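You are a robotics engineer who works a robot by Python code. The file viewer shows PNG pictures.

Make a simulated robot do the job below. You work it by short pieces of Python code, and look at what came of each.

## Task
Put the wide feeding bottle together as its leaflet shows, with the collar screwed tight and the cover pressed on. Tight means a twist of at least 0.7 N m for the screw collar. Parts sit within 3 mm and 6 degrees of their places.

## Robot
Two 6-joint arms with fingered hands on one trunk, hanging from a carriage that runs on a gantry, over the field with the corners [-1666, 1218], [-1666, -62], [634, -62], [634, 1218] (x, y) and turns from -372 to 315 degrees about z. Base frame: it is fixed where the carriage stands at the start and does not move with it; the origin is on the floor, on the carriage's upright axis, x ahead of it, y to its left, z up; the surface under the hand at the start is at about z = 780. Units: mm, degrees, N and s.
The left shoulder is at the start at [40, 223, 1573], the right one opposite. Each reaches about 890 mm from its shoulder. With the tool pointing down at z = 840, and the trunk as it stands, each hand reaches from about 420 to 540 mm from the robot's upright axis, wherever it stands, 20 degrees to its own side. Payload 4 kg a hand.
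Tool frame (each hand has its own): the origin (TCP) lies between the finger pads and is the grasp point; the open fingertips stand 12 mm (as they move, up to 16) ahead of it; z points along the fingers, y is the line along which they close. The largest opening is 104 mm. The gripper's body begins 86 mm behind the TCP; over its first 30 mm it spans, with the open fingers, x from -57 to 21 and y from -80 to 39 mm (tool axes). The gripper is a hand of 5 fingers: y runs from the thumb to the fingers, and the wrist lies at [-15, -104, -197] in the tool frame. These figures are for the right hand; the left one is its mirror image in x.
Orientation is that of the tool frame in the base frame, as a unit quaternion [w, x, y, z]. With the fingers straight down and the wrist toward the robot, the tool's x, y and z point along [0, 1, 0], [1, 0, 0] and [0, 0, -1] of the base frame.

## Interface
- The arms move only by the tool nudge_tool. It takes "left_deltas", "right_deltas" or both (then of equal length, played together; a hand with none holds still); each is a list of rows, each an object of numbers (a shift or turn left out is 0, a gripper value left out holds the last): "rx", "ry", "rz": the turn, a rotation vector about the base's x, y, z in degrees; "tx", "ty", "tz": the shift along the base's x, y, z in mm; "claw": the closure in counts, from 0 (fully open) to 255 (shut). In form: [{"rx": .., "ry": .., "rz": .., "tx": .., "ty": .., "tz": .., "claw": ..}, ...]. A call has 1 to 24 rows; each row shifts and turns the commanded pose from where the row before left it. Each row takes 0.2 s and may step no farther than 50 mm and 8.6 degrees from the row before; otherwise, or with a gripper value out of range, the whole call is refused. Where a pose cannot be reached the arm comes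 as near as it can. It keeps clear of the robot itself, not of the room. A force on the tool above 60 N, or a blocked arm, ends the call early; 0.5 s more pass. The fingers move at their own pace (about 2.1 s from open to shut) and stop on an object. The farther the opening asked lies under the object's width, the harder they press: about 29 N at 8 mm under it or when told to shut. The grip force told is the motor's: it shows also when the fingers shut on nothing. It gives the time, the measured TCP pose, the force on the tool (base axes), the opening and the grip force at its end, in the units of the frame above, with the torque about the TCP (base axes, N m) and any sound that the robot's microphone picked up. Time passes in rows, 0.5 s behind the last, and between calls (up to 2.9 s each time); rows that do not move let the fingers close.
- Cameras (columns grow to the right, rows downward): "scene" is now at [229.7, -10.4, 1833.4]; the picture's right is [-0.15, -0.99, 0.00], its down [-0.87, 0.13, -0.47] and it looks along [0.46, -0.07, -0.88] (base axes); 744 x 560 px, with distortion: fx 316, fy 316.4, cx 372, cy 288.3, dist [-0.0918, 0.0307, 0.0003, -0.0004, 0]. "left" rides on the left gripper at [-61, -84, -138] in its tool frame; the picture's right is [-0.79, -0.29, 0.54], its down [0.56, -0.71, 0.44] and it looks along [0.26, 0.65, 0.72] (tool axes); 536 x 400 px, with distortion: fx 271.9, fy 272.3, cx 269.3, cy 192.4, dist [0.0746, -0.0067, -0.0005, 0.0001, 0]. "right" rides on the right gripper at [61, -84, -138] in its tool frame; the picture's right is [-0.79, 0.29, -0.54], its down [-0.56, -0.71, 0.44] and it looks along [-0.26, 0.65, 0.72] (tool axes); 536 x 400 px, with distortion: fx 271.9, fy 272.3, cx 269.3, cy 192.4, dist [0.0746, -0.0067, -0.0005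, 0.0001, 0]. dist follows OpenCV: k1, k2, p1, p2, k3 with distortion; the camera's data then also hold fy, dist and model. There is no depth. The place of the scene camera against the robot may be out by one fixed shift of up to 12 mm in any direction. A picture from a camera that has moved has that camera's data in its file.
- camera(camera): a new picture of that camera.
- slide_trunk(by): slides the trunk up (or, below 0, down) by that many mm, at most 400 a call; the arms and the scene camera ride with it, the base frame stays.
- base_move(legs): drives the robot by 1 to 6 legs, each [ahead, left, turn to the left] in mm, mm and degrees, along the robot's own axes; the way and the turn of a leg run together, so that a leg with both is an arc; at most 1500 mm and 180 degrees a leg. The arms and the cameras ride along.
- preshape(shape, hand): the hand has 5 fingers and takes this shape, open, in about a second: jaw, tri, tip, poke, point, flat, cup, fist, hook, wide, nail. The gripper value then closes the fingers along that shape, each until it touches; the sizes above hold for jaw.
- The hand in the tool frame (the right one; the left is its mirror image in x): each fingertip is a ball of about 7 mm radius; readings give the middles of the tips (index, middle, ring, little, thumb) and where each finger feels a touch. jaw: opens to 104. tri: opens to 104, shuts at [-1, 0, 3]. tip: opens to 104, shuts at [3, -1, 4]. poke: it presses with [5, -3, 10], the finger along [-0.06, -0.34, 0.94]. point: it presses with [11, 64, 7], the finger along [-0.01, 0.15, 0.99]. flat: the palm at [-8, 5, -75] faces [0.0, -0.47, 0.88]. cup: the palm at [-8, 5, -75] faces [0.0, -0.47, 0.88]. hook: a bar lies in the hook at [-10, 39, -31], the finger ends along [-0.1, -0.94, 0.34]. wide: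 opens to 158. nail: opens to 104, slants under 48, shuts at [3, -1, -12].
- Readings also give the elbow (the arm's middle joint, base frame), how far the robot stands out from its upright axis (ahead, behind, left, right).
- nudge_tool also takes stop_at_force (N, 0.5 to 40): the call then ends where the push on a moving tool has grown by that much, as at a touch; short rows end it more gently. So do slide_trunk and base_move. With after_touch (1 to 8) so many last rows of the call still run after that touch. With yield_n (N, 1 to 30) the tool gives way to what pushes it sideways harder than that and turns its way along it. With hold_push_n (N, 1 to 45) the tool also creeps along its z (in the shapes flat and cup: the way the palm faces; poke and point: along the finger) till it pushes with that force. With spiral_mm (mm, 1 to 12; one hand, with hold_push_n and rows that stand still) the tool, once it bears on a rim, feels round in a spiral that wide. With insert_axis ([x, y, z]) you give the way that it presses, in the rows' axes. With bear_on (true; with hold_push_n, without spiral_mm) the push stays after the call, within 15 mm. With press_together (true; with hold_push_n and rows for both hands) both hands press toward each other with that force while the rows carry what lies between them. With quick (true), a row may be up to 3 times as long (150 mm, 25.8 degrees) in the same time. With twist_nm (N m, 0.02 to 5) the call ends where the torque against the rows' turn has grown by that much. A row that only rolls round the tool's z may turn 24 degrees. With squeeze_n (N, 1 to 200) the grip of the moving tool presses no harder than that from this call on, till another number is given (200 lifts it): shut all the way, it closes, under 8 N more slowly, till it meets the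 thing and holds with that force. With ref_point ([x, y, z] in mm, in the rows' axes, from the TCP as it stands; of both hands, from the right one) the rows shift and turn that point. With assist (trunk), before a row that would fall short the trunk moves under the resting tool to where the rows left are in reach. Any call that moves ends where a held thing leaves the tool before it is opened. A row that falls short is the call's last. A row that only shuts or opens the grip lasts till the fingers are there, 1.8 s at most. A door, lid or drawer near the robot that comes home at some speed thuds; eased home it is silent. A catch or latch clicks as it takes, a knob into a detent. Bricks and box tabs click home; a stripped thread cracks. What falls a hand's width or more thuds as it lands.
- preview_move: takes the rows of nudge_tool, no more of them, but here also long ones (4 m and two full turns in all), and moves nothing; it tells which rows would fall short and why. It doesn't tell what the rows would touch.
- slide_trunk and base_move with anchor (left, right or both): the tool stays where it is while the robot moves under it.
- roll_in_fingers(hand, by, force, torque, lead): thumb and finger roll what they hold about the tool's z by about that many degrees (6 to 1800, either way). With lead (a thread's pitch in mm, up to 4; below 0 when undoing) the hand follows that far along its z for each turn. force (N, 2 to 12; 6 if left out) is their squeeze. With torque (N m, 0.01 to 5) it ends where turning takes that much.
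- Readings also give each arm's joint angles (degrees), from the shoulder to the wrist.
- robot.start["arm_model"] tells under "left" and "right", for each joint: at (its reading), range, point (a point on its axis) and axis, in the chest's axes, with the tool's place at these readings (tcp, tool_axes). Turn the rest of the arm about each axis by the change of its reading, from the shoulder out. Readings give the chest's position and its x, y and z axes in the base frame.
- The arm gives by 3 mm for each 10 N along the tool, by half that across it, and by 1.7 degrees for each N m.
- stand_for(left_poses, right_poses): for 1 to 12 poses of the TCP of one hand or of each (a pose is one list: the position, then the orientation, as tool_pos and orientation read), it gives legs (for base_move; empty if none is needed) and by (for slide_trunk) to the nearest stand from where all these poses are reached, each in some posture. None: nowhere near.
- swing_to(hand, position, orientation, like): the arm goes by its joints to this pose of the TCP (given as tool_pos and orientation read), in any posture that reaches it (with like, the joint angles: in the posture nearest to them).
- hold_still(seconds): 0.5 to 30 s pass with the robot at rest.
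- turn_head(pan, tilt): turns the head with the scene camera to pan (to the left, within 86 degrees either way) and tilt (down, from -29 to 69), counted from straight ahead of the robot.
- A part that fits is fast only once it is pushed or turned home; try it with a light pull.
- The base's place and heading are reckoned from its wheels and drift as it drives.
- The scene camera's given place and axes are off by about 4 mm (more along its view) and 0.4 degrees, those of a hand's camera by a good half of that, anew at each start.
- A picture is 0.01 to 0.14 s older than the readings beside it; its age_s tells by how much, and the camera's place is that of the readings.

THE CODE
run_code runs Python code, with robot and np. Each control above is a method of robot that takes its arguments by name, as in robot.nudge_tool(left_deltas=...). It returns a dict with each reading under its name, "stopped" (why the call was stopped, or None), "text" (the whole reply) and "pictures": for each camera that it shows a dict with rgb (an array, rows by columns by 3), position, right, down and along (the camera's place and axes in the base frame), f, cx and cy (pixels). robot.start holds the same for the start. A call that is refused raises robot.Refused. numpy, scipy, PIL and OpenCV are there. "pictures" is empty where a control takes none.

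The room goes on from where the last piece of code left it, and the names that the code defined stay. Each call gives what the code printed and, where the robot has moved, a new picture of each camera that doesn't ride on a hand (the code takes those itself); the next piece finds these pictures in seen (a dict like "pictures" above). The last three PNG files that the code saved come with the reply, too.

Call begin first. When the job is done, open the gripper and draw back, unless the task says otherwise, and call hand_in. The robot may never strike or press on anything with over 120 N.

Request:
begin()

```text
The code runs in /workdir/runs/start0.
t: 0.0
left_tool_pos: [607.4, 138.3, 980.7]
left_orientation: [0.0, 0.707, 0.707, -0.001]
left_force: [0.2, 0.0, 0.5]
left_ft_torque: [0.01, 0.04, 0.01]
left_opening: 103.8
left_finger_force: 0.0
left_shape: jaw
left_fingertips: [[-11.3, 58.1, 2.2], [10.1, 58.4, 4.1], [30.8, 59.3, -0.1], [55.1, 54.7, -17.8], [0.7, -59.5, 2.2]]
left_joint angles: [24.2, -13.2, 0.0, 49.4, -21.1, -38.3, 13.9]
left_elbow: [205.0, 144.0, 1279.1]
right_tool_pos: [514.4, -351.1, 1084.8]
right_orientation: [0.0, 0.707, 0.707, 0.0]
right_force: [-0.3, -0.3, -0.9]
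right_ft_torque: [-0.02, -0.02, 0.03]
right_opening: 103.4
right_finger_force: 0.1
right_shape: jaw
right_fingertips: [[11.3, 58.4, 3.2], [-9.4, 59.0, 4.1], [-30.3, 59.5, -0.3], [-55.5, 54.6, -17.9], [0.3, -58.4, 2.0]]
right_joint angles: [5.1, 14.0, 0.0, 97.6, 13.0, -65.5, 2.0]
right_elbow: [101.4, -305.5, 1240.6]
trunk travel left (down, up): [-746.0, 54.0]
robot x, y, heading: [0.7, 0.5, 0.2]
stands out: [683.0, 94.0, 290.0, 414.0]
chest position: [0.0, 0.2, 1574.3]
chest axes: [[1.0, 0.0, 0.0], [0.0, 1.0, 0.0], [0.0, 0.0, 1.0]]
head pan, tilt: [-8.5, 62.0]
at 0 s; pictures: scene
```

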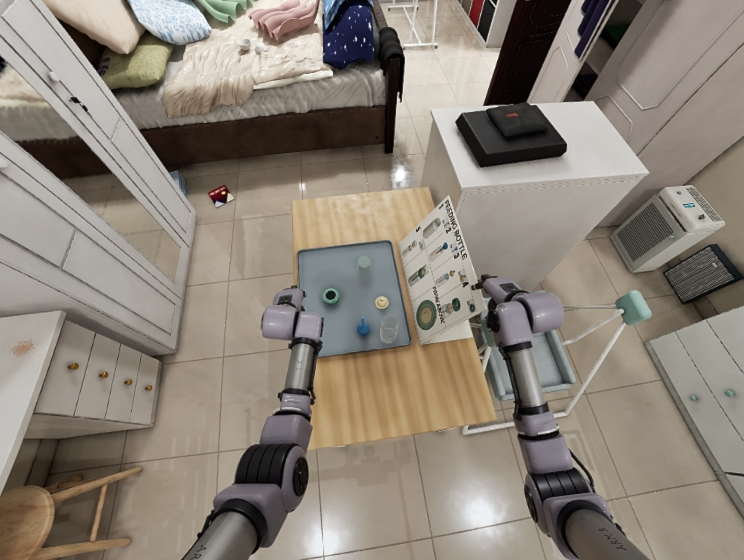

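```python
import numpy as np, cv2, json
from PIL import Image
print(robot.start.keys())
print({k:v for k,v in robot.start['pictures']['scene'].items() if k!='rgb'})
print(robot.start['arm_model'])
def save(img,name,scale=1,crop=None):
    a=img
    if crop: a=a[crop[1]:crop[3],crop[0]:crop[2]]
    if scale!=1: a=cv2.resize(a,None,fx=scale,fy=scale,interpolation=cv2.INTER_CUBIC)
    Image.fromarray(a).save(name)
s=robot.camera(camera='scene')['pictures']['scene']
save(s['rgb'],'a.png',4,(280,180,510,380))
l=robot.camera(camera='left')['pictures']['left']
r=robot.camera(camera='right')['pictures']['right']
save(l['rgb'],'l.png',2);save(r['rgb'],'r.png',2)
print({k:v for k,v in l.items() if k!='rgb'})
```

```text
dict_keys(['stopped', 'text', 't', 'left_tool_pos', 'left_orientation', 'left_force', 'left_ft_torque', 'left_opening', 'left_finger_force', 'left_shape', 'left_fingertips', 'left_joint angles', 'left_elbow', 'right_tool_pos', 'right_orientation', 'right_force', 'right_ft_torque', 'right_opening', 'right_finger_force', 'right_shape', 'right_fingertips', 'right_joint angles', 'right_elbow', 'trunk travel left (down, up)', 'robot x, y, heading', 'stands out', 'chest position', 'chest axes', 'head pan, tilt', 'pictures', 'arm_model'])
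{'position': array([ 229.7,  -10.4, 1833.4]), 'right': array([-0.1472, -0.9891,  0.    ]), 'down': array([-0.8736,  0.13  , -0.4689]), 'along': array([ 0.4638, -0.069 , -0.8833]), 'f': 316.0, 'cx': 372.0, 'cy': 288.3, 'fy': 316.4, 'dist': array([-0.0918,  0.0307,  0.0003, -0.0004,  0.    ]), 'model': 'radial', 'age_s': 0.118}
{'left': {'at': [24.23, -13.22, 0.0, 49.44, -21.14, -38.25, 13.91], 'range': [[-66.0, 170.0], [-23.0, 147.0], [0.0, 0.0], [2.0, 144.0], [-164.0, 164.0], [-115.0, 115.0], [-172.0, 172.0]], 'point': [[40.0, 152.4, 0.0], [40.0, 223.0, 0.0], [81.2, 199.4, -91.6], [205.1, 144.3, -293.1], [290.5, 124.3, -347.8], [502.6, 153.8, -394.5], [535.7, 153.8, -438.4]], 'axis': [[0.0, -1.0, 0.0], [0.9119, 0.0, 0.4104], [0.0, 0.0, 0.0], [-0.0939, -0.9735, 0.2086], [-0.9526, 0.1487, 0.2655], [-0.192, -0.9706, -0.1449], [-0.6018, -0.0002, 0.7986]], 'slides': [False, False, False, False, False, False, False], 'tcp': [607.0, 138.9, -591.7], 'tool_axes': [[-0.0001, 1.0, 0.0002], [1.0, 0.0001, 0.0], [0.0, 0.0002, -1.0]]}, 'right': {'at': [5.07, 14.01, 0.0, 97.6, 13.04, -65.46, 2.01], 'range': [[-66.0, 170.0], [-23.0, 147.0], [0.0, 0.0], [2.0, 144.0], [-164.0, 164.0], [-115.0, 115.0], [-172.0, 172.0]], 'point': [[40.0, -152.3, 0.0], [40.0, -223.0, 0.0], [48.8, -248.0, -99.8], [99.6, -306.3, -329.9], [202.7, -310.4, -337.2], [409.4, -366.2, -290.7], [442.5, -366.2, -334.6]], 'axis': [[0.0, -1.0, 0.0], [-0.9961, 0.0, -0.0883], [0.0, 0.0, 0.0], [-0.0214, -0.9702, 0.2412], [0.976, 0.032, 0.2154], [0.0281, -0.9994, 0.0214], [0.6017, -0.0002, -0.7987]], 'slides': [False, False, False, False, False, False, False], 'tcp': [513.8, -351.3, -487.9], 'tool_axes': [[-0.0001, 1.0, -0.0003], [1.0, 0.0001, -0.0001], [-0.0001, -0.0003, -1.0]]}}
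{'position': array([ 522.4,   77.1, 1120. ]), 'right': array([-0.2886, -0.7885, -0.5432]), 'down': array([-0.7057,  0.5586, -0.4359]), 'along': array([ 0.6471,  0.2576, -0.7175]), 'f': 271.9, 'cx': 269.3, 'cy': 192.4, 'fy': 272.3, 'dist': array([ 0.0746, -0.0067, -0.0005,  0.0001,  0.    ]), 'model': 'radial', 'age_s': 0.108}
at 0 s; pictures: a.png, l.png, r.png
```

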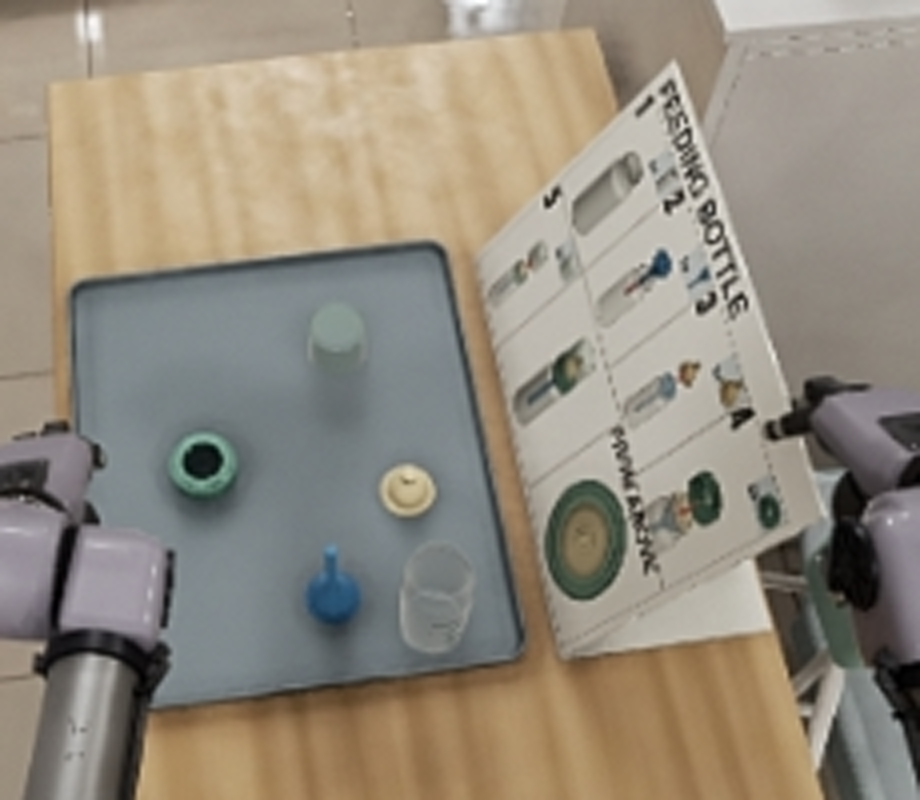

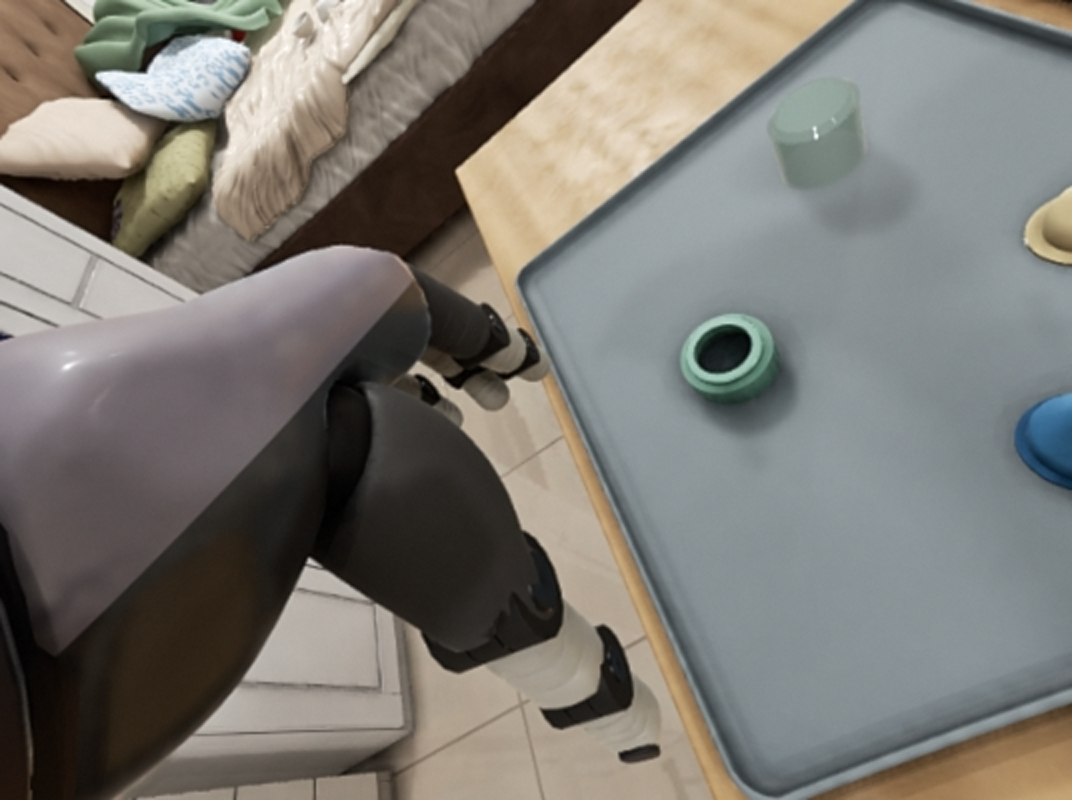

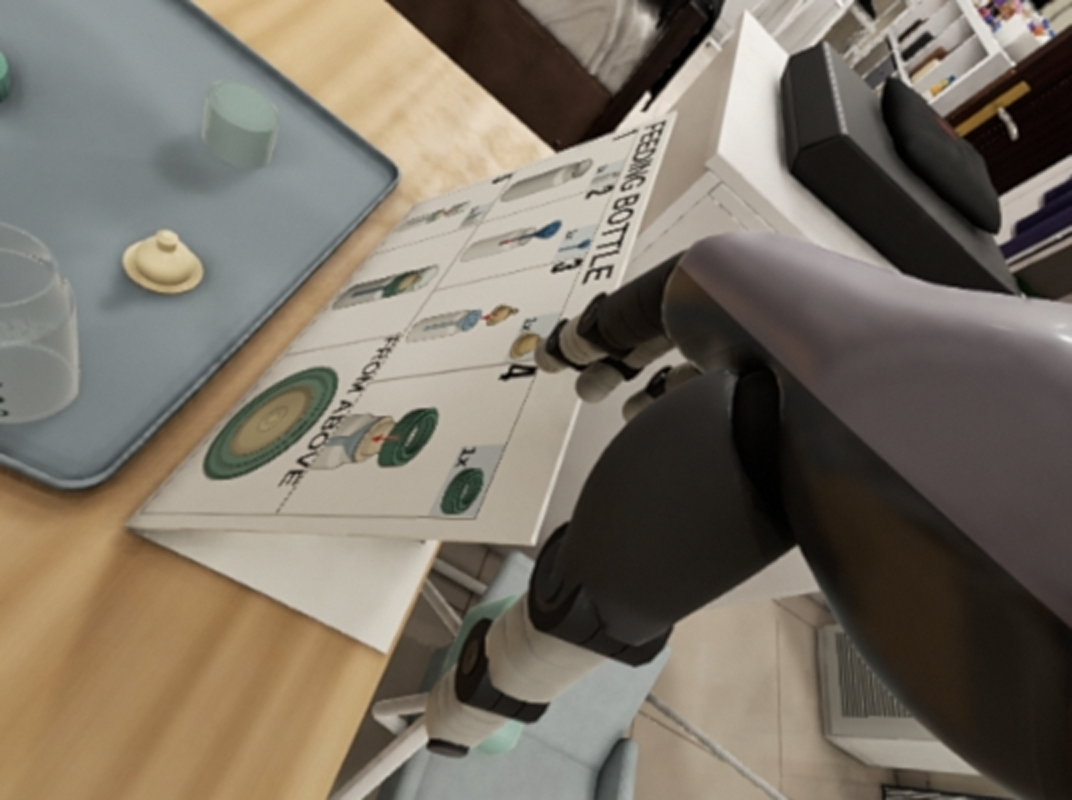

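```python
from scipy.spatial.transform import Rotation as Rot
np.set_printoptions(precision=1,suppress=True,linewidth=160)
def K(c): return np.array([[c['f'],0,c['cx']],[0,c['fy'],c['cy']],[0,0,1.]])
def Rc(c): return np.array([c['right'],c['down'],c['along']])
def ray(c,uv):
    p=cv2.undistortPointsIter(np.array([[uv]],float),K(c),np.array(c['dist']),None,None,(cv2.TERM_CRITERIA_COUNT|cv2.TERM_CRITERIA_EPS,50,1e-9))[0,0]
    d=Rc(c).T@np.array([p[0],p[1],1]); return d/np.linalg.norm(d)
def proj(c,P):
    P=np.atleast_2d(np.array(P,float)); q=(P-c['position'])@Rc(c).T
    uv,_=cv2.projectPoints(q,np.zeros(3),np.zeros(3),K(c),np.array(c['dist'])); return uv[:,0]
def onz(c,uv,z):
    d=ray(c,uv); return c['position']+d*(z-c['position'][2])/d[2]
def tri(obs):
    A=np.zeros((3,3));b=np.zeros(3)
    for c,uv in obs:
        d=ray(c,uv);M=np.eye(3)-np.outer(d,d);A+=M;b+=M@c['position']
    P=np.linalg.solve(A,b)
    return P,[np.round(proj(c,P)[0]-uv,1) for c,uv in obs]
def sc(u,v): return (280+(u+.5)/4-.5,180+(v+.5)/4-.5)
def h(u,v): return ((u+.5)/2-.5,(v+.5)/2-.5)
print('collar',tri([(s,sc(203,459)),(l,h(727,346))]))
print('cover top',tri([(s,sc(337,327)),(l,h(815,108)),(r,h(242,106))]))
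print('teat tip',tri([(s,sc(408,478)),(r,h(166,238))]))
print('leaf top far',tri([(s,sc(674,62)),(r,h(675,112))]))
print('leaf top near',tri([(s,sc(822,518)),(r,h(535,543))]))
print('leaf bot near',tri([(s,sc(563,659)),(r,h(128,526))]))
print('tray corner far left',tri([(s,sc(73,287)),(l,h(518,277))]))
print('table far left',tri([(s,sc(49,84)),(l,h(456,171))]))
for n,uv in dict(bottle=(432,620),vent=(334,598),teat=(408,491),leafbotfar=(476,255),tblnearL=(120,1075),tblnearR=(865,965),tblfarR=(595,29),trayFR=(440,243),trayNR=(524,655)).items(): print(n,onz(s,sc(*uv),780))
```

```text
collar (array([798.4,  61. , 730.2]), [array([2.1, 1.5]), array([-6.6, -0.9])])
cover top (array([863.3, -76. , 824.4]), [array([0.6, 3.3]), array([-7.2, -2.6]), array([3.6, 0.5])])
teat tip (array([ 712.8, -116.3,  809.3]), [array([-0.3,  1.5]), array([ 3.5, -1.9])])
leaf top far (array([ 966.4, -382.4, 1037.4]), [array([-0.6,  0.2]), array([1. , 0.3])])
leaf top near (array([ 558. , -405.5,  980.6]), [array([ 1.4, -0.1]), array([-3.4, -2.2])])
leaf bot near (array([ 532.9, -226.6,  783.5]), [array([0.7, 1.9]), array([ 3. , -5.4])])
tray corner far left (array([1027.5,  188.5,  734. ]), [array([-0.2,  0.1]), array([ 0.2, -0.3])])
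table far left (array([1322.7,  208.2,  733.2]), [array([-0.3,  0.1]), array([ 0.3, -0.3])])
bottle [ 593.  -119.9  780. ]
vent [625.9 -37.6 780. ]
teat [ 719.5 -119.2  780. ]
leafbotfar [ 972.4 -231.1  780. ]
tblnearL [267.4 175.3 780. ]
tblnearR [ 256.6 -410.4  780. ]
tblfarR [1268.3 -428.2  780. ]
trayFR [ 992.7 -197.3  780. ]
trayNR [ 549.5 -193.4  780. ]
at 0 s; pictures: none, as the robot has not moved
```

```python
ST={'last':robot.start}
def q2R(q): return Rot.from_quat([q[1],q[2],q[3],q[0]]).as_matrix()
def R2q(R):
    q=Rot.from_matrix(R).as_quat(); return [float(q[3]),float(q[0]),float(q[1]),float(q[2])]
def upd(r):
    if 'left_tool_pos' in r: ST['last']=r
    return r
def pose(hand):
    r=ST['last']; return np.array(r[hand+'_tool_pos'],float),q2R(r[hand+'_orientation'])
def rv(x,y,z): return Rot.from_rotvec(np.radians([x,y,z])).as_matrix()
def row(t=(0,0,0),r=(0,0,0),claw=None):
    d=dict(tx=float(t[0]),ty=float(t[1]),tz=float(t[2]),rx=float(r[0]),ry=float(r[1]),rz=float(r[2]))
    if claw is not None: d['claw']=claw
    return d
def rows_to(p0,R0,p1,R1,step=30,ang=6,n=None):
    dp=np.array(p1,float)-p0; w=np.degrees(Rot.from_matrix(R1@R0.T).as_rotvec())
    if n is None: n=int(max(1,np.ceil(np.linalg.norm(dp)/step),np.ceil(np.linalg.norm(w)/ang)))
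    return [row(dp/n,w/n) for i in range(n)]
def brief(r,hand):
    p=np.array(r[hand+'_tool_pos']);R=q2R(r[hand+'_orientation'])
    print(hand,'t',r['t'],'pos',p,'y',np.round(R[:,1],3).tolist(),'z',np.round(R[:,2],3).tolist(),'F',r[hand+'_force'],'T',r[hand+'_ft_torque'],'open',r[hand+'_opening'],'gf',r[hand+'_finger_force'],'J',r[hand+'_joint angles'],'STOP:' ,r['stopped'])
def nudge(hand,rows,quiet=False,**kw):
    for i in range(0,len(rows),24):
        r=upd(robot.nudge_tool(**{hand+'_deltas':rows[i:i+24]},**kw))
        if r['stopped']: break
    if not quiet or r['stopped']: brief(r,hand)
    return r
def go(hand,p,R=None,step=30,ang=6,quiet=False,**kw):
    p0,R0=pose(hand)
    if R is None: R=R0
    if p is None: p=p0
    return nudge(hand,rows_to(p0,R0,p,R,step,ang),quiet,**kw)
def prev(hand,p,R):
    p0,R0=pose(hand)
    n=min(24,len(rows_to(p0,R0,p,R)))
    r=robot.preview_move(**{hand+'_deltas':rows_to(p0,R0,p,R,n=n)}); print(r['text']); return r
def cam(n):
    r=robot.camera(camera=n); upd(r); return r['pictures'][n]
AM=robot.start['arm_model']
def fk(hand,q,chest=None,Rch=None):
    m=AM[hand]; R=np.eye(3);t=np.zeros(3);pts=[]
    for i in range(7):
        p=np.array(m['point'][i]); pts.append(R@p+t)
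        a=np.array(m['axis'][i])
        if np.linalg.norm(a)<.5: continue
        Ri=Rot.from_rotvec(a/np.linalg.norm(a)*np.radians(q[i]-m['at'][i])).as_matrix()
        t=R@(p-Ri@p)+t; R=R@Ri
    P=R@np.array(m['tcp'])+t; Rt=R@np.array(m['tool_axes']).T
    if chest is None: chest=np.array(ST['last']['chest position']); 
    if Rch is None: Rch=np.array(ST['last']['chest axes']).T
    return Rch@P+chest,Rch@Rt,np.array(pts)@Rch.T+chest
from scipy.optimize import least_squares
IDX=[0,1,3,4,5,6]
def ik(hand,p,R,q0=None,chest=None,Rch=None):
    if q0 is None: q0=ST['last'][hand+'_joint angles']
    rg=np.array(AM[hand]['range'])[IDX]
    def full(x):
        q=np.zeros(7);q[IDX]=x;return q
    def f(x):
        P,Rt,_=fk(hand,full(x),chest,Rch)
        return np.r_[P-p,3*np.degrees(Rot.from_matrix(Rt@R.T).as_rotvec())]
    x0=np.clip(np.array(q0,float)[IDX],rg[:,0]+.1,rg[:,1]-.1)
    o=least_squares(f,x0,bounds=(rg[:,0],rg[:,1]),max_nfev=60)
    return full(o.x),np.linalg.norm(o.fun)
RD=np.array([[0,1,0],[1,0,0],[0,0,-1.]]).T
print(fk('left',robot.start['left_joint angles']))
print(fk('right',robot.start['right_joint angles']))
print(robot.start['text'])
for yaw in (-30,-45,-60):
  for roll in (0,-20,-35):
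    R=rv(roll,0,0)@rv(0,0,yaw)@RD
    print(yaw,roll,ik('left',np.array([700,-60,1050.]),R))
```

```text
(array([606.3, 139.3, 981.9]), array([[-0.,  1., -0.],
       [ 1.,  0.,  0.],
       [ 0., -0., -1.]]), array([[  40. ,  152.6, 1574.3],
       [  40. ,  223.2, 1574.3],
       [  81.2,  199.6, 1482.7],
       [ 205. ,  144.6, 1281.1],
       [ 290.3,  124.6, 1226.3],
       [ 502.3,  154.2, 1179.3],
       [ 535.3,  154.2, 1135.3]]))
(array([ 513.9, -351.2, 1086.6]), array([[-0.,  1., -0.],
       [ 1.,  0., -0.],
       [-0., -0., -1.]]), array([[  40. , -152.1, 1574.3],
       [  40. , -222.8, 1574.3],
       [  48.9, -247.8, 1474.5],
       [  99.8, -306. , 1244.4],
       [ 202.9, -310.1, 1237.2],
       [ 409.5, -365.9, 1283.8],
       [ 442.6, -366. , 1239.9]]))
t: 0.0
left_tool_pos: [607.4, 138.3, 980.7]
left_orientation: [0.0, 0.707, 0.707, -0.001]
left_force: [0.2, 0.0, 0.5]
left_ft_torque: [0.01, 0.04, 0.01]
left_opening: 103.8
left_finger_force: 0.0
left_shape: jaw
left_fingertips: [[-11.3, 58.1, 2.2], [10.1, 58.4, 4.1], [30.8, 59.3, -0.1], [55.1, 54.7, -17.8], [0.7, -59.5, 2.2]]
left_joint angles: [24.2, -13.2, 0.0, 49.4, -21.1, -38.3, 13.9]
left_elbow: [205.0, 144.0, 1279.1]
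right_tool_pos: [514.4, -351.1, 1084.8]
right_orientation: [0.0, 0.707, 0.707, 0.0]
right_force: [-0.3, -0.3, -0.9]
right_ft_torque: [-0.02, -0.02, 0.03]
right_opening: 103.4
right_finger_force: 0.1
right_shape: jaw
right_fingertips: [[11.3, 58.4, 3.2], [-9.4, 59.0, 4.1], [-30.3, 59.5, -0.3], [-55.5, 54.6, -17.9], [0.3, -58.4, 2.0]]
right_joint angles: [5.1, 14.0, 0.0, 97.6, 13.0, -65.5, 2.0]
right_elbow: [101.4, -305.5, 1240.6]
trunk travel left (down, up): [-746.0, 54.0]
robot x, y, heading: [0.7, 0.5, 0.2]
stands out: [683.0, 94.0, 290.0, 414.0]
chest position: [0.0, 0.2, 1574.3]
chest axes: [[1.0, 0.0, 0.0], [0.0, 1.0, 0.0], [0.0, 0.0, 1.0]]
head pan, tilt: [-8.5, 62.0]
-30 0 (array([ 53.7, -23. ,   0. ,   8.8,  -7.4, -22.8, -10.2]), np.float64(33.629254824273914))
-30 -20 (array([ 52.4, -18.1,   0. ,  14.9,  32.1, -25.7, -36.2]), np.float64(29.06614980756539))
-30 -35 (array([ 50.1, -13.9,   0. ,  18.4,  57.4, -29.9, -50.5]), np.float64(35.71229685079219))
-45 0 (array([ 54.5, -21.9,   0. ,  11.8,   9.3, -28.6, -37.1]), np.float64(38.92096603096609))
-45 -20 (array([ 52.6, -16.2,   0. ,  16.7,  43.5, -32.7, -57.7]), np.float64(38.62262586269484))
-45 -35 (array([ 50. , -12.3,   0. ,  19.4,  64.1, -36.5, -67.9]), np.float64(47.89750406849874))
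-60 0 (array([ 55.2, -20.4,   0. ,  13.6,  20.4, -35.5, -58.1]), np.float64(48.522352201760796))
-60 -20 (array([ 52.9, -14.9,   0. ,  17.7,  48.8, -39.5, -73.8]), np.float64(50.90901344078814))
-60 -35 (array([ 50.3, -11.3,   0. ,  19.9,  66.8, -42.9, -82. ]), np.float64(61.41335322025658))
at 0 s; pictures: none, as the robot has not moved
```

```python
r=go('right',[470,-330,1200])
r=go('left',[560,138,1060])
r=upd(robot.base_move(legs=[[170,0,0]]));print(r['text'])
R=rv(-25,0,0)@rv(0,0,-45)@RD
print(ik('left',np.array([720,-60,1050.]),R))
prev('left',[720,-60,1050.],R)
```

```text
right t 1.5 pos [ 470.7 -330.6 1201.9] y [1.0, 0.0, 0.001] z [0.001, -0.001, -1.0] F [0.2, 0.1, 0.2] T [0.0, 0.0, 0.03] open 103.8 gf 0.1 J [2.9, 17.2, 0.0, 122.1, 14.1, -86.8, 9.1] STOP: None
left t 2.1 pos [606.5 138.4 984.6] y [1.0, -0.0, -0.001] z [-0.001, -0.001, -1.0] F [0.7, 0.2, -0.1] T [-0.01, 0.02, 0.01] open 103.8 gf 0.1 J [23.7, -13.3, 0.0, 50.8, -20.9, -39.1, 13.4] STOP: None
t: 3.8
left_tool_pos: [775.1, 138.8, 984.7]
left_orientation: [0.0, 0.707, 0.707, -0.001]
left_force: [0.4, -0.4, -0.1]
left_ft_torque: [0.02, 0.0, -0.01]
left_opening: 103.7
left_finger_force: 0.0
left_shape: jaw
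left_fingertips: [[-11.3, 58.1, 2.2], [10.1, 58.4, 4.1], [30.8, 59.3, -0.1], [55.1, 54.7, -17.8], [0.7, -59.5, 2.2]]
left_joint angles: [23.7, -13.3, 0.0, 50.8, -20.9, -39.1, 13.4]
left_elbow: [371.4, 144.1, 1277.9]
right_tool_pos: [639.1, -331.8, 1200.9]
right_orientation: [0.0, 0.707, 0.707, 0.0]
right_force: [0.0, -0.4, 0.3]
right_ft_torque: [0.01, 0.0, 0.0]
right_opening: 103.8
right_finger_force: 0.2
right_shape: jaw
right_fingertips: [[11.3, 58.4, 3.2], [-9.4, 59.0, 4.1], [-30.3, 59.5, -0.3], [-55.5, 54.6, -17.9], [0.3, -58.4, 2.0]]
right_joint angles: [2.8, 17.4, 0.0, 122.0, 14.3, -86.7, 9.1]
right_elbow: [252.7, -327.0, 1248.1]
trunk travel left (down, up): [-746.0, 54.0]
robot x, y, heading: [168.5, -4.9, -0.4]
stands out: [682.0, 94.0, 290.0, 394.0]
chest position: [169.0, 0.5, 1572.9]
chest axes: [[1.0, 0.0, 0.0001], [0.0, 1.0, 0.0], [-0.0001, 0.0, 1.0]]
head pan, tilt: [-8.5, 62.0]
(array([ 20. , -19.4,   0. ,  67.4,  33.2, -58.2, -47.5]), np.float64(1.3793649274587136e-13))
left hand would fall short: row 1, 2, 3, 4, 5, 6, 7, 8, 9 (row 1: the arm would meet the robot's body; short by 24.0 mm and 6.0 degrees; another posture of the arm reaches the last pose; with assist the robot looks for a place from which the rows are in reach)
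left fingertips at the last pose, as now bent (base frame): [[753.0, -105.0, 1068.0], [768.0, -93.0, 1061.0], [783.0, -78.0, 1058.0], [797.0, -52.0, 1066.0], [678.0, -23.0, 1030.0]]
at 4 s; pictures: scene
```

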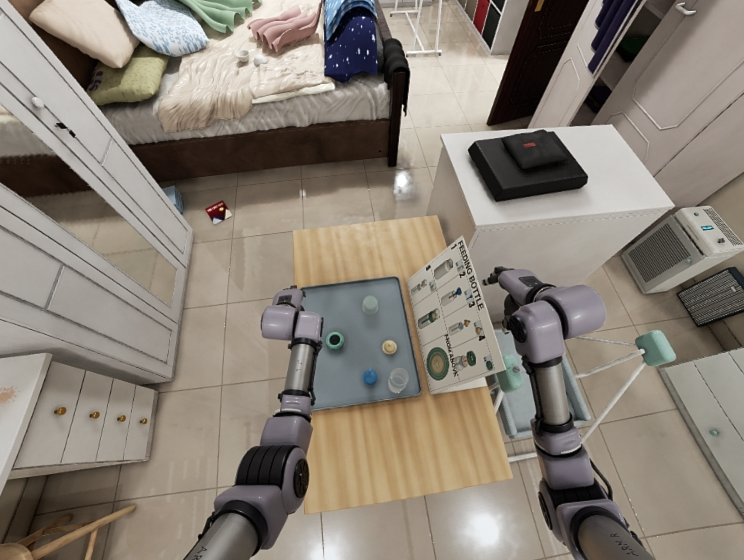

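```python
s1=seen['scene']
r=go('left',[740,200,1070])
r=go('right',[660,-300,1230])
r=upd(robot.base_move(legs=[[0,200,0],[0,0,-45]]));print(r['text'])
l=cam('left');save(l['rgb'],'l.png',2)
```

```text
left t 4.3 pos [774.5 139.1 984.8] y [1.0, -0.0, -0.001] z [-0.001, -0.001, -1.0] F [0.1, 0.5, 0.0] T [0.0, -0.01, 0.01] open 103.7 gf 0.0 J [23.7, -13.3, 0.0, 51.2, -20.6, -39.3, 13.1] STOP: None
right t 5.1 pos [ 659.6 -298.9 1231.2] y [1.0, 0.0, 0.0] z [0.0, 0.0, -1.0] F [0.2, 0.5, 0.4] T [0.01, -0.02, 0.01] open 103.8 gf 0.1 J [10.5, 7.9, 0.0, 121.3, 7.0, -94.6, 4.1] STOP: None
t: 8.8
left_tool_pos: [699.4, -125.0, 984.4]
left_orientation: [0.0, 0.922, 0.386, 0.0]
left_force: [-0.3, 1.0, -0.7]
left_ft_torque: [-0.01, 0.01, -0.01]
left_opening: 103.7
left_finger_force: 0.0
left_shape: jaw
left_fingertips: [[-11.3, 58.1, 2.2], [10.1, 58.4, 4.1], [30.8, 59.3, -0.1], [55.1, 54.7, -17.8], [0.7, -59.5, 2.2]]
left_joint angles: [23.6, -13.3, 0.0, 51.2, -20.7, -39.3, 13.2]
left_elbow: [414.0, 164.2, 1276.9]
right_tool_pos: [308.7, -354.7, 1229.8]
right_orientation: [0.001, 0.923, 0.385, 0.0]
right_force: [0.4, -0.3, -0.1]
right_ft_torque: [0.01, 0.0, -0.05]
right_opening: 103.8
right_finger_force: 0.1
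right_shape: jaw
right_fingertips: [[11.3, 58.4, 3.2], [-9.4, 59.0, 4.1], [-30.3, 59.5, -0.3], [-55.5, 54.6, -17.9], [0.3, -58.4, 2.0]]
right_joint angles: [10.4, 8.0, 0.0, 121.4, 7.2, -94.5, 4.2]
right_elbow: [70.2, -81.5, 1241.6]
trunk travel left (down, up): [-746.0, 54.0]
robot x, y, heading: [167.0, 201.1, -44.7]
stands out: [682.0, 94.0, 290.0, 362.0]
chest position: [168.9, 201.9, 1574.0]
chest axes: [[0.7127, -0.7015, 0.0], [0.7015, 0.7127, 0.0001], [-0.0001, 0.0, 1.0]]
head pan, tilt: [-8.5, 62.0]
at 9 s; pictures: scene, l.png
```

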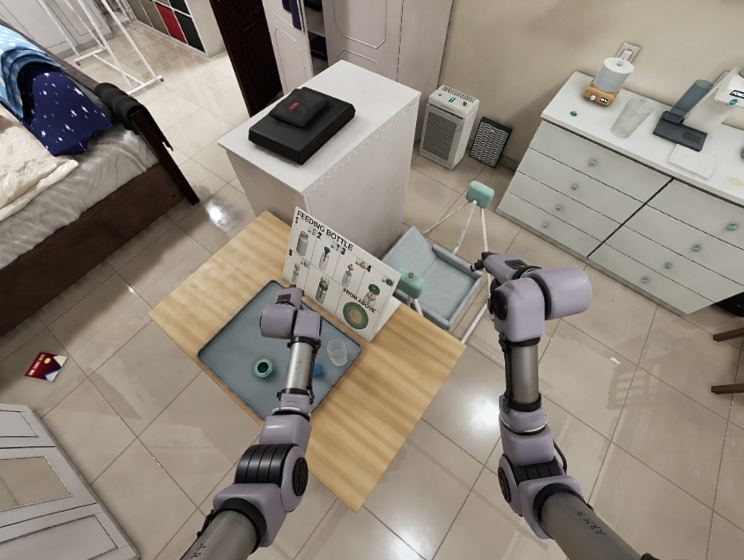

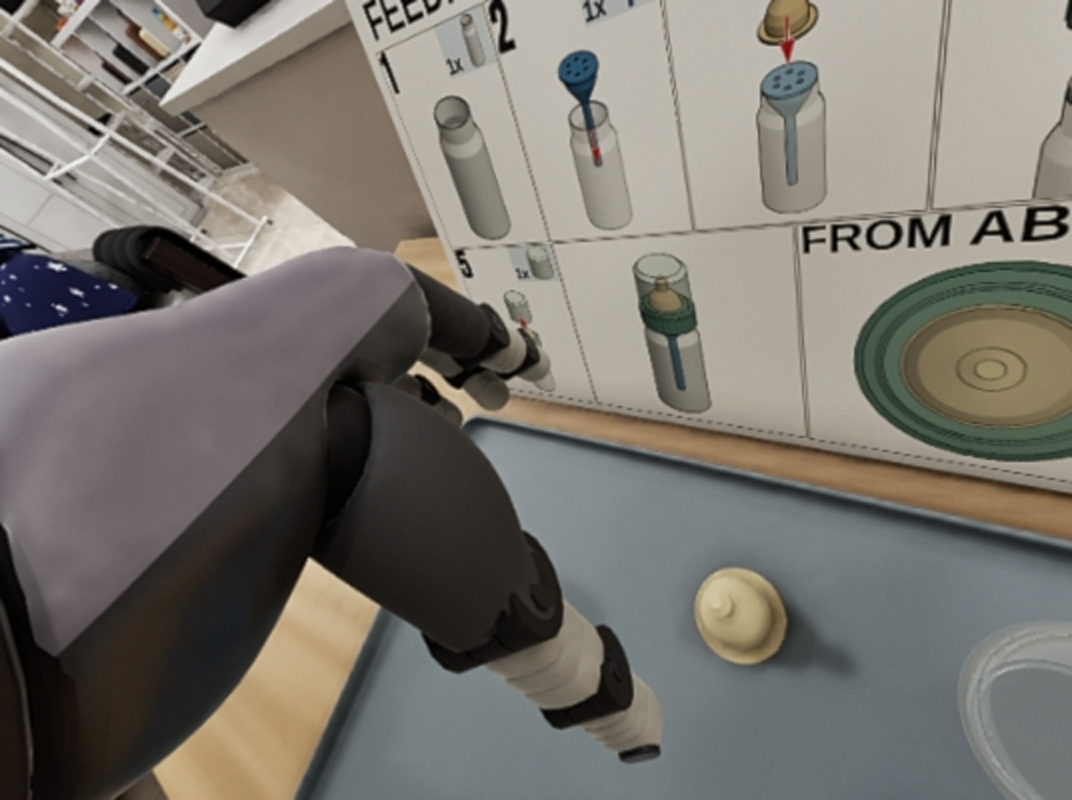

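```python
l1=l;s2=seen['scene']
Rch=np.array(ST['last']['chest axes']).T
for d in [(0,20,0),(20,0,0),(0,0,20),(-20,0,0),(0,40,20),(0,-20,0),(20,0,20)]:
    t=Rch@np.array(d,float)
    print(d,robot.preview_move(left_deltas=[row(t)])['text'].split('\n')[0])
    print('   raw',robot.preview_move(left_deltas=[row(d)])['text'].split('\n')[0])
print(robot.preview_move(left_deltas=[row((20,0,0))]))
```

```text
(0, 20, 0) every row is in reach
   raw left hand would fall short: row 1 (row 1: the arm would meet the robot's body; short by 17.0 mm and 0.0 degrees; the last pose is in reach with the trunk moved by 50.0 mm; with assist the robot looks for a place from which the rows are in reach)
(20, 0, 0) every row is in reach
   raw every row is in reach
(0, 0, 20) left hand would fall short: row 1 (row 1: the arm would meet the robot's body; short by 19.0 mm and 0.0 degrees; the last pose is in reach with the trunk moved by 50.0 mm; with assist the robot looks for a place from which the rows are in reach)
   raw left hand would fall short: row 1 (row 1: the arm would meet the robot's body; short by 19.0 mm and 0.0 degrees; the last pose is in reach with the trunk moved by 50.0 mm; with assist the robot looks for a place from which the rows are in reach)
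(-20, 0, 0) left hand would fall short: row 1 (row 1: the arm would meet the robot's body; short by 20.0 mm and 0.0 degrees; the last pose is in reach with the trunk moved by 50.0 mm; with assist the robot looks for a place from which the rows are in reach)
   raw left hand would fall short: row 1 (row 1: the arm would meet the robot's body; short by 20.0 mm and 0.0 degrees; the last pose is in reach with the trunk moved by 50.0 mm; with assist the robot looks for a place from which the rows are in reach)
(0, 40, 20) every row is in reach
   raw left hand would fall short: row 1 (row 1: the arm would meet the robot's body; short by 43.0 mm and 0.0 degrees; the last pose is in reach with the trunk moved by 50.0 mm; with assist the robot looks for a place from which the rows are in reach)
(0, -20, 0) left hand would fall short: row 1 (row 1: the arm would meet the robot's body; short by 20.0 mm and 0.0 degrees; the last pose is in reach with the trunk moved by 50.0 mm; with assist the robot looks for a place from which the rows are in reach)
   raw every row is in reach
(20, 0, 20) every row is in reach
   raw every row is in reach
{'stopped': None, 'text': 'every row is in reach\nleft fingertips at the last pose, as now bent (base frame): [[752.0, -172.0, 982.0], [767.0, -158.0, 981.0], [782.0, -143.0, 985.0], [796.0, -123.0, 1003.0], [676.0, -82.0, 983.0]]', 'every row is in reach': '', 'left fingertips at the last pose, as now bent (base frame)': [[752.0, -172.0, 982.0], [767.0, -158.0, 981.0], [782.0, -143.0, 985.0], [796.0, -123.0, 1003.0], [676.0, -82.0, 983.0]], 'pictures': {}}
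at 9 s; pictures: scene
```

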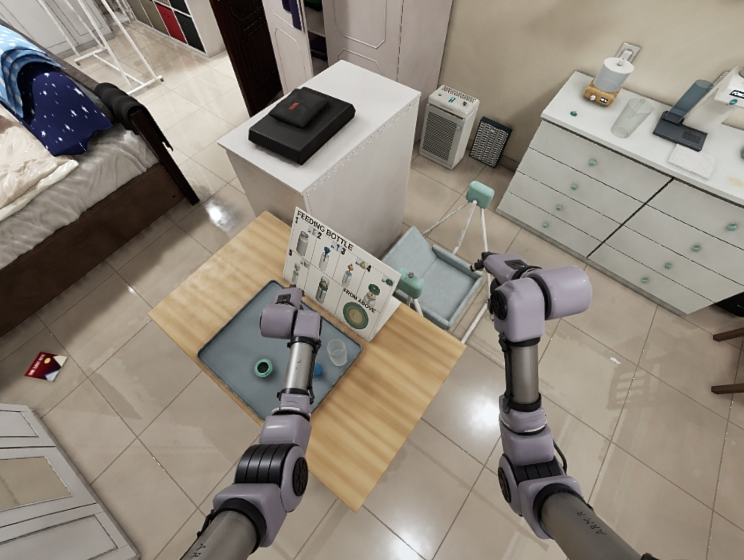

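```python
def reach(hand,p,R=None,step=30,ang=6):
    p0,R0=pose(hand)
    if R is None:R=R0
    if p is None:p=p0
    n=min(24,len(rows_to(p0,R0,p,R,step,ang)))
    t=robot.preview_move(**{hand+'_deltas':rows_to(p0,R0,p,R,n=n)})['text'].split('\n')[0]
    return t.startswith('every'),t
def sgo(hand,p,R=None,step=30,ang=6,**kw):
    ok,t=reach(hand,p,R,step,ang)
    if not ok: raise RuntimeError(t)
    r=go(hand,p,R,step,ang,**kw)
    if r['stopped'] and not kw.get('stop_at_force'): raise RuntimeError(r['stopped'])
    return r
p,R=pose('left')
sgo('left',p+Rch@np.array([0,90,40]))
p,R=pose('left')
c=cam('left')
R1=Rot.from_rotvec(c['right']*np.radians(22)).as_matrix()@R
R1=rv(0,0,8)@R1
print(reach('left',p+[0,20,30],R1))
```

```text
left t 10.1 pos [ 760.7  -60.1 1023.7] y [0.712, -0.702, 0.001] z [-0.001, -0.003, -1.0] F [0.0, -0.7, 0.0] T [0.0, 0.04, 0.01] open 103.7 gf 0.1 J [21.1, -4.7, 0.0, 66.4, -5.8, -50.6, 2.4] STOP: None
(True, 'every row is in reach')
at 10 s; pictures: scene
```

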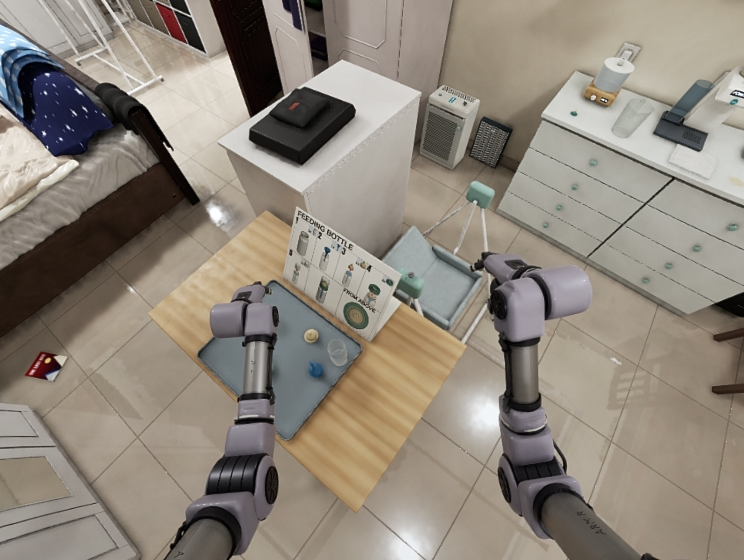

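```python
l2=cam('left');save(l2['rgb'],'l.png',2)
R1=Rot.from_rotvec(l2['right']*np.radians(20)).as_matrix()@R
R1=rv(0,0,-5)@R1
sgo('left',p+[20,-40,30],R1)
l3=cam('left');save(l3['rgb'],'l3.png',3,(180,0,536,330))
```

```text
left t 11.4 pos [ 782.2  -99.6 1055.3] y [0.482, -0.831, 0.278] z [0.077, -0.276, -0.958] F [0.8, -0.1, 0.3] T [-0.01, -0.01, -0.01] open 103.7 gf 0.0 J [21.9, 0.5, 0.0, 68.9, 24.3, -41.7, -25.4] STOP: None
at 11 s; pictures: scene, l.png, l3.png
```

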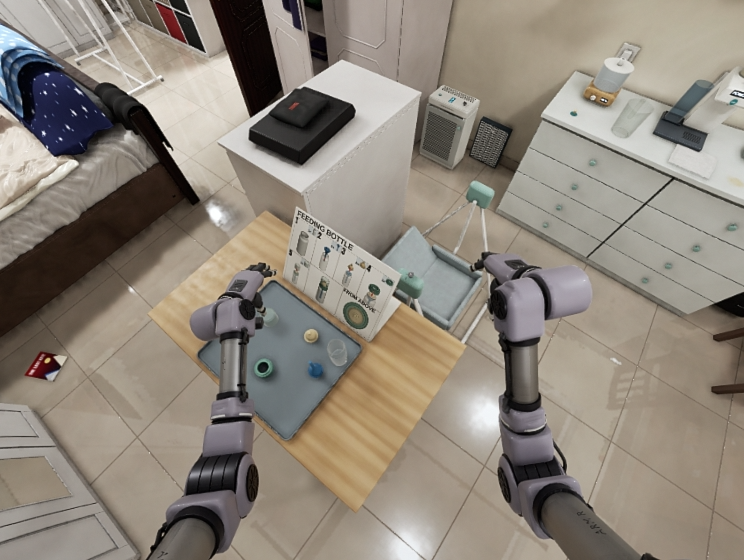

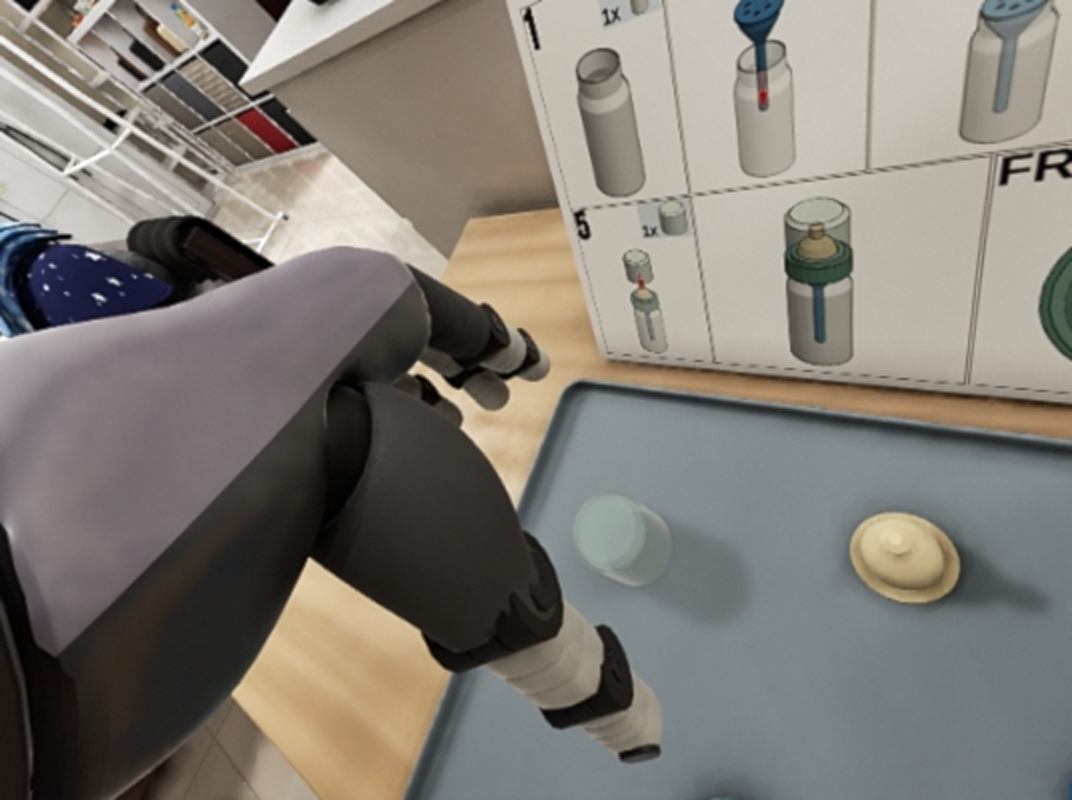

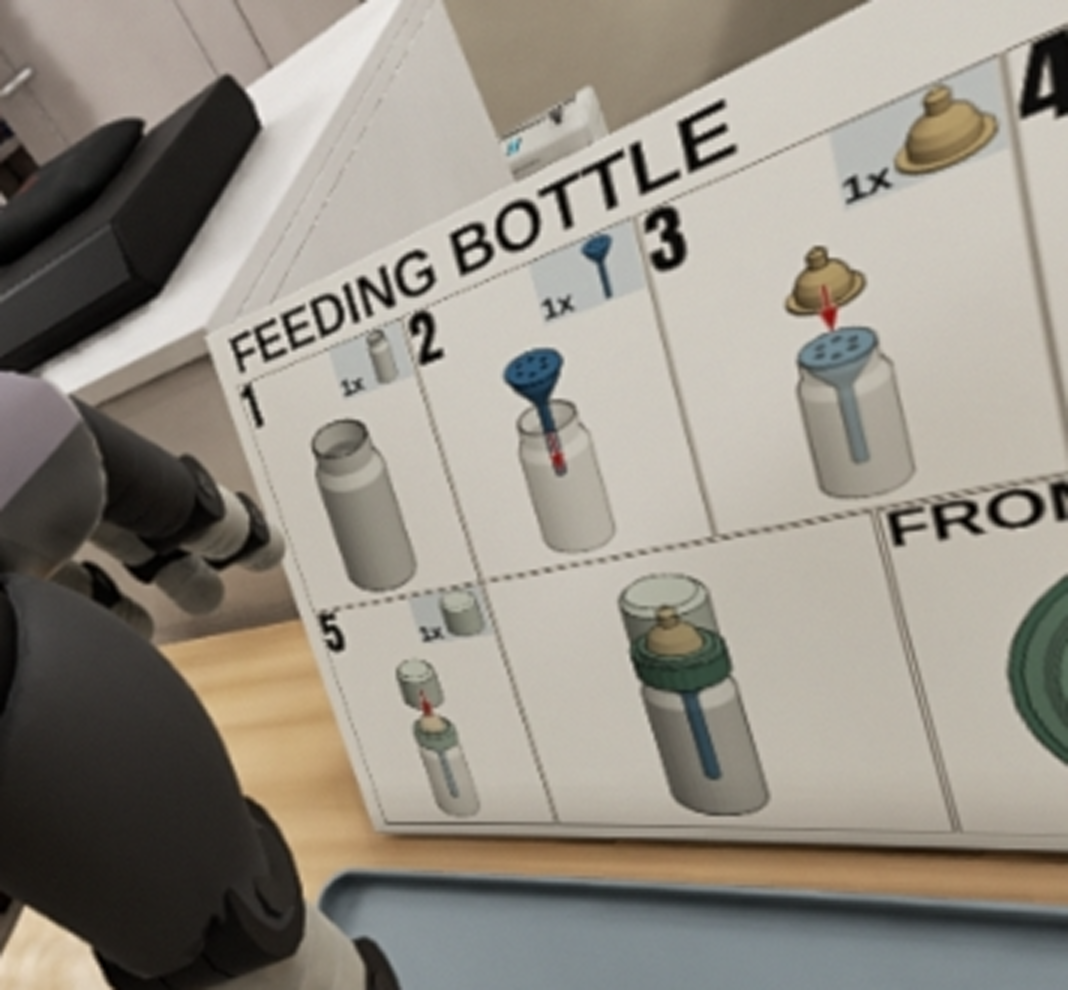

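```python
p,R=pose('left')
sgo('left',p+[-30,-20,0],rv(0,0,-28)@R)
l4=cam('left');save(l4['rgb'],'l4.png',3,(180,0,536,330))
p,R=pose('left')
R2=rv(0,0,-75)@RD
print(reach('left',[670,-40,1010],R2))
```

```text
left t 12.9 pos [ 751.5 -119.9 1054.6] y [0.031, -0.959, 0.282] z [-0.06, -0.284, -0.957] F [0.5, -0.6, 0.3] T [-0.03, -0.04, 0.02] open 103.7 gf 0.1 J [30.9, 4.4, 0.0, 58.1, 50.2, -58.1, -59.5] STOP: None
(True, 'every row is in reach')
at 13 s; pictures: scene, l4.png
```

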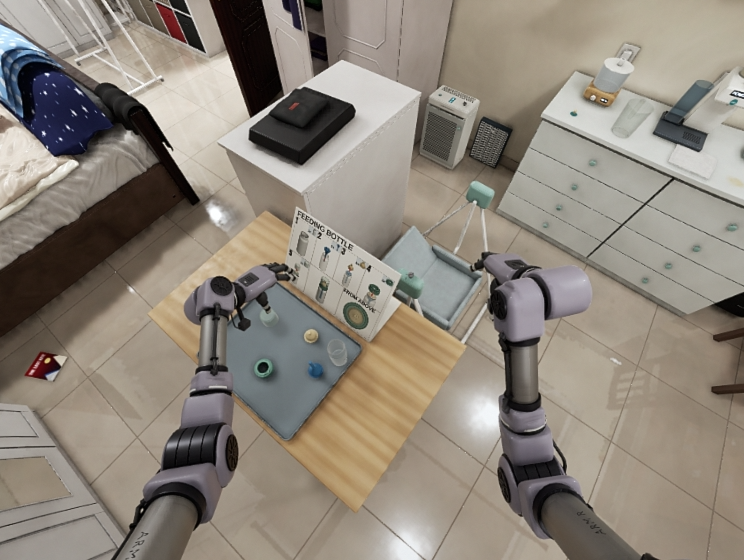

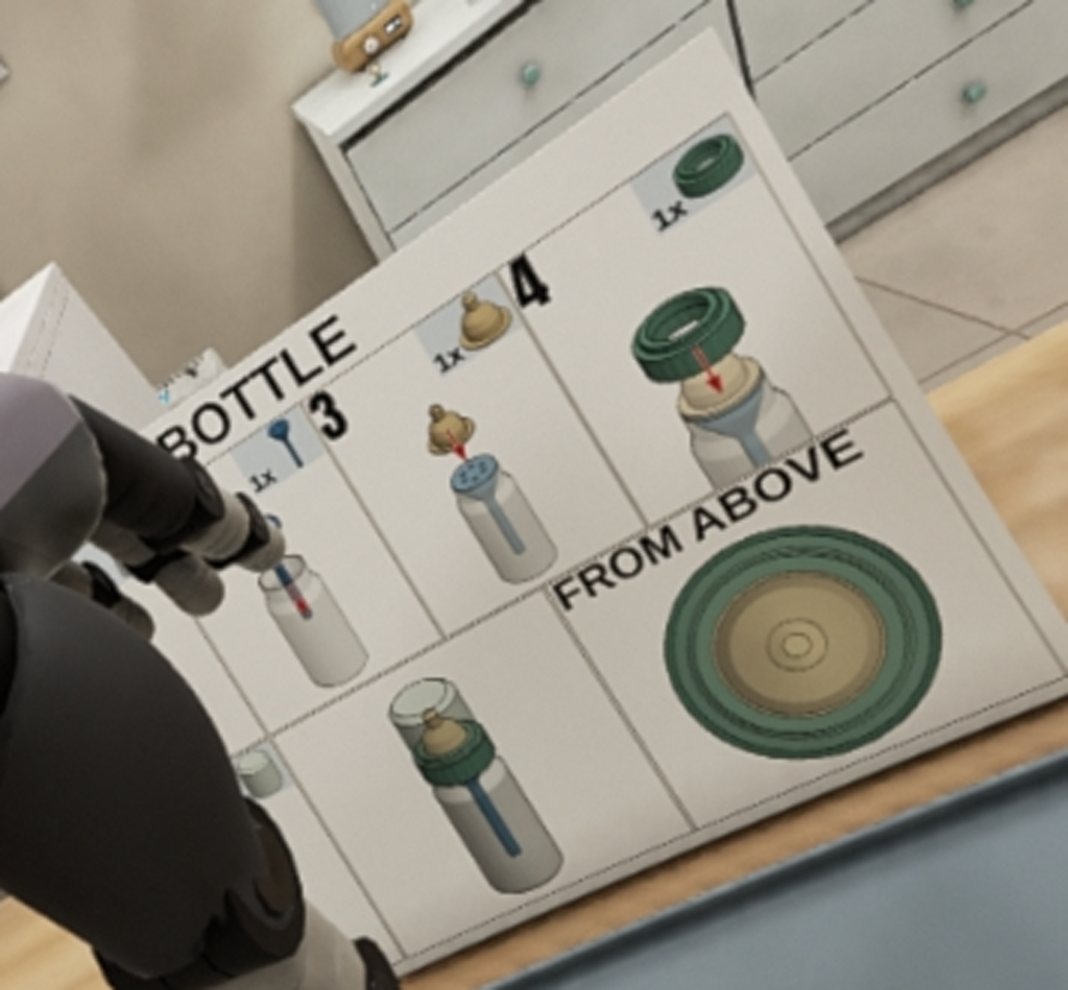

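```python
sgo('left',[670,-40,1010],R2)
l5=cam('left');save(l5['rgb'],'l5.png',2)
print(reach('left',[690,60,960],R2))
sgo('left',[690,60,960],R2)
l6=cam('left');save(l6['rgb'],'l6.png',2)
```

```text
left t 14.3 pos [ 670.1  -37.8 1011.2] y [0.269, -0.963, -0.001] z [-0.004, -0.001, -1.0] F [0.8, 0.8, 0.9] T [-0.02, 0.01, -0.02] open 103.7 gf 0.0 J [10.1, -5.0, 0.0, 83.3, 14.8, -61.7, -33.5] STOP: None
(True, 'every row is in reach')
left t 15.6 pos [690.1  57.8 958.7] y [0.254, -0.967, -0.001] z [0.004, 0.002, -1.0] F [-1.0, -0.6, 0.3] T [0.02, 0.01, 0.01] open 103.7 gf 0.0 J [2.9, 6.8, 0.0, 83.0, 29.2, -55.3, -39.5] STOP: None
at 16 s; pictures: scene, l5.png, l6.png
```

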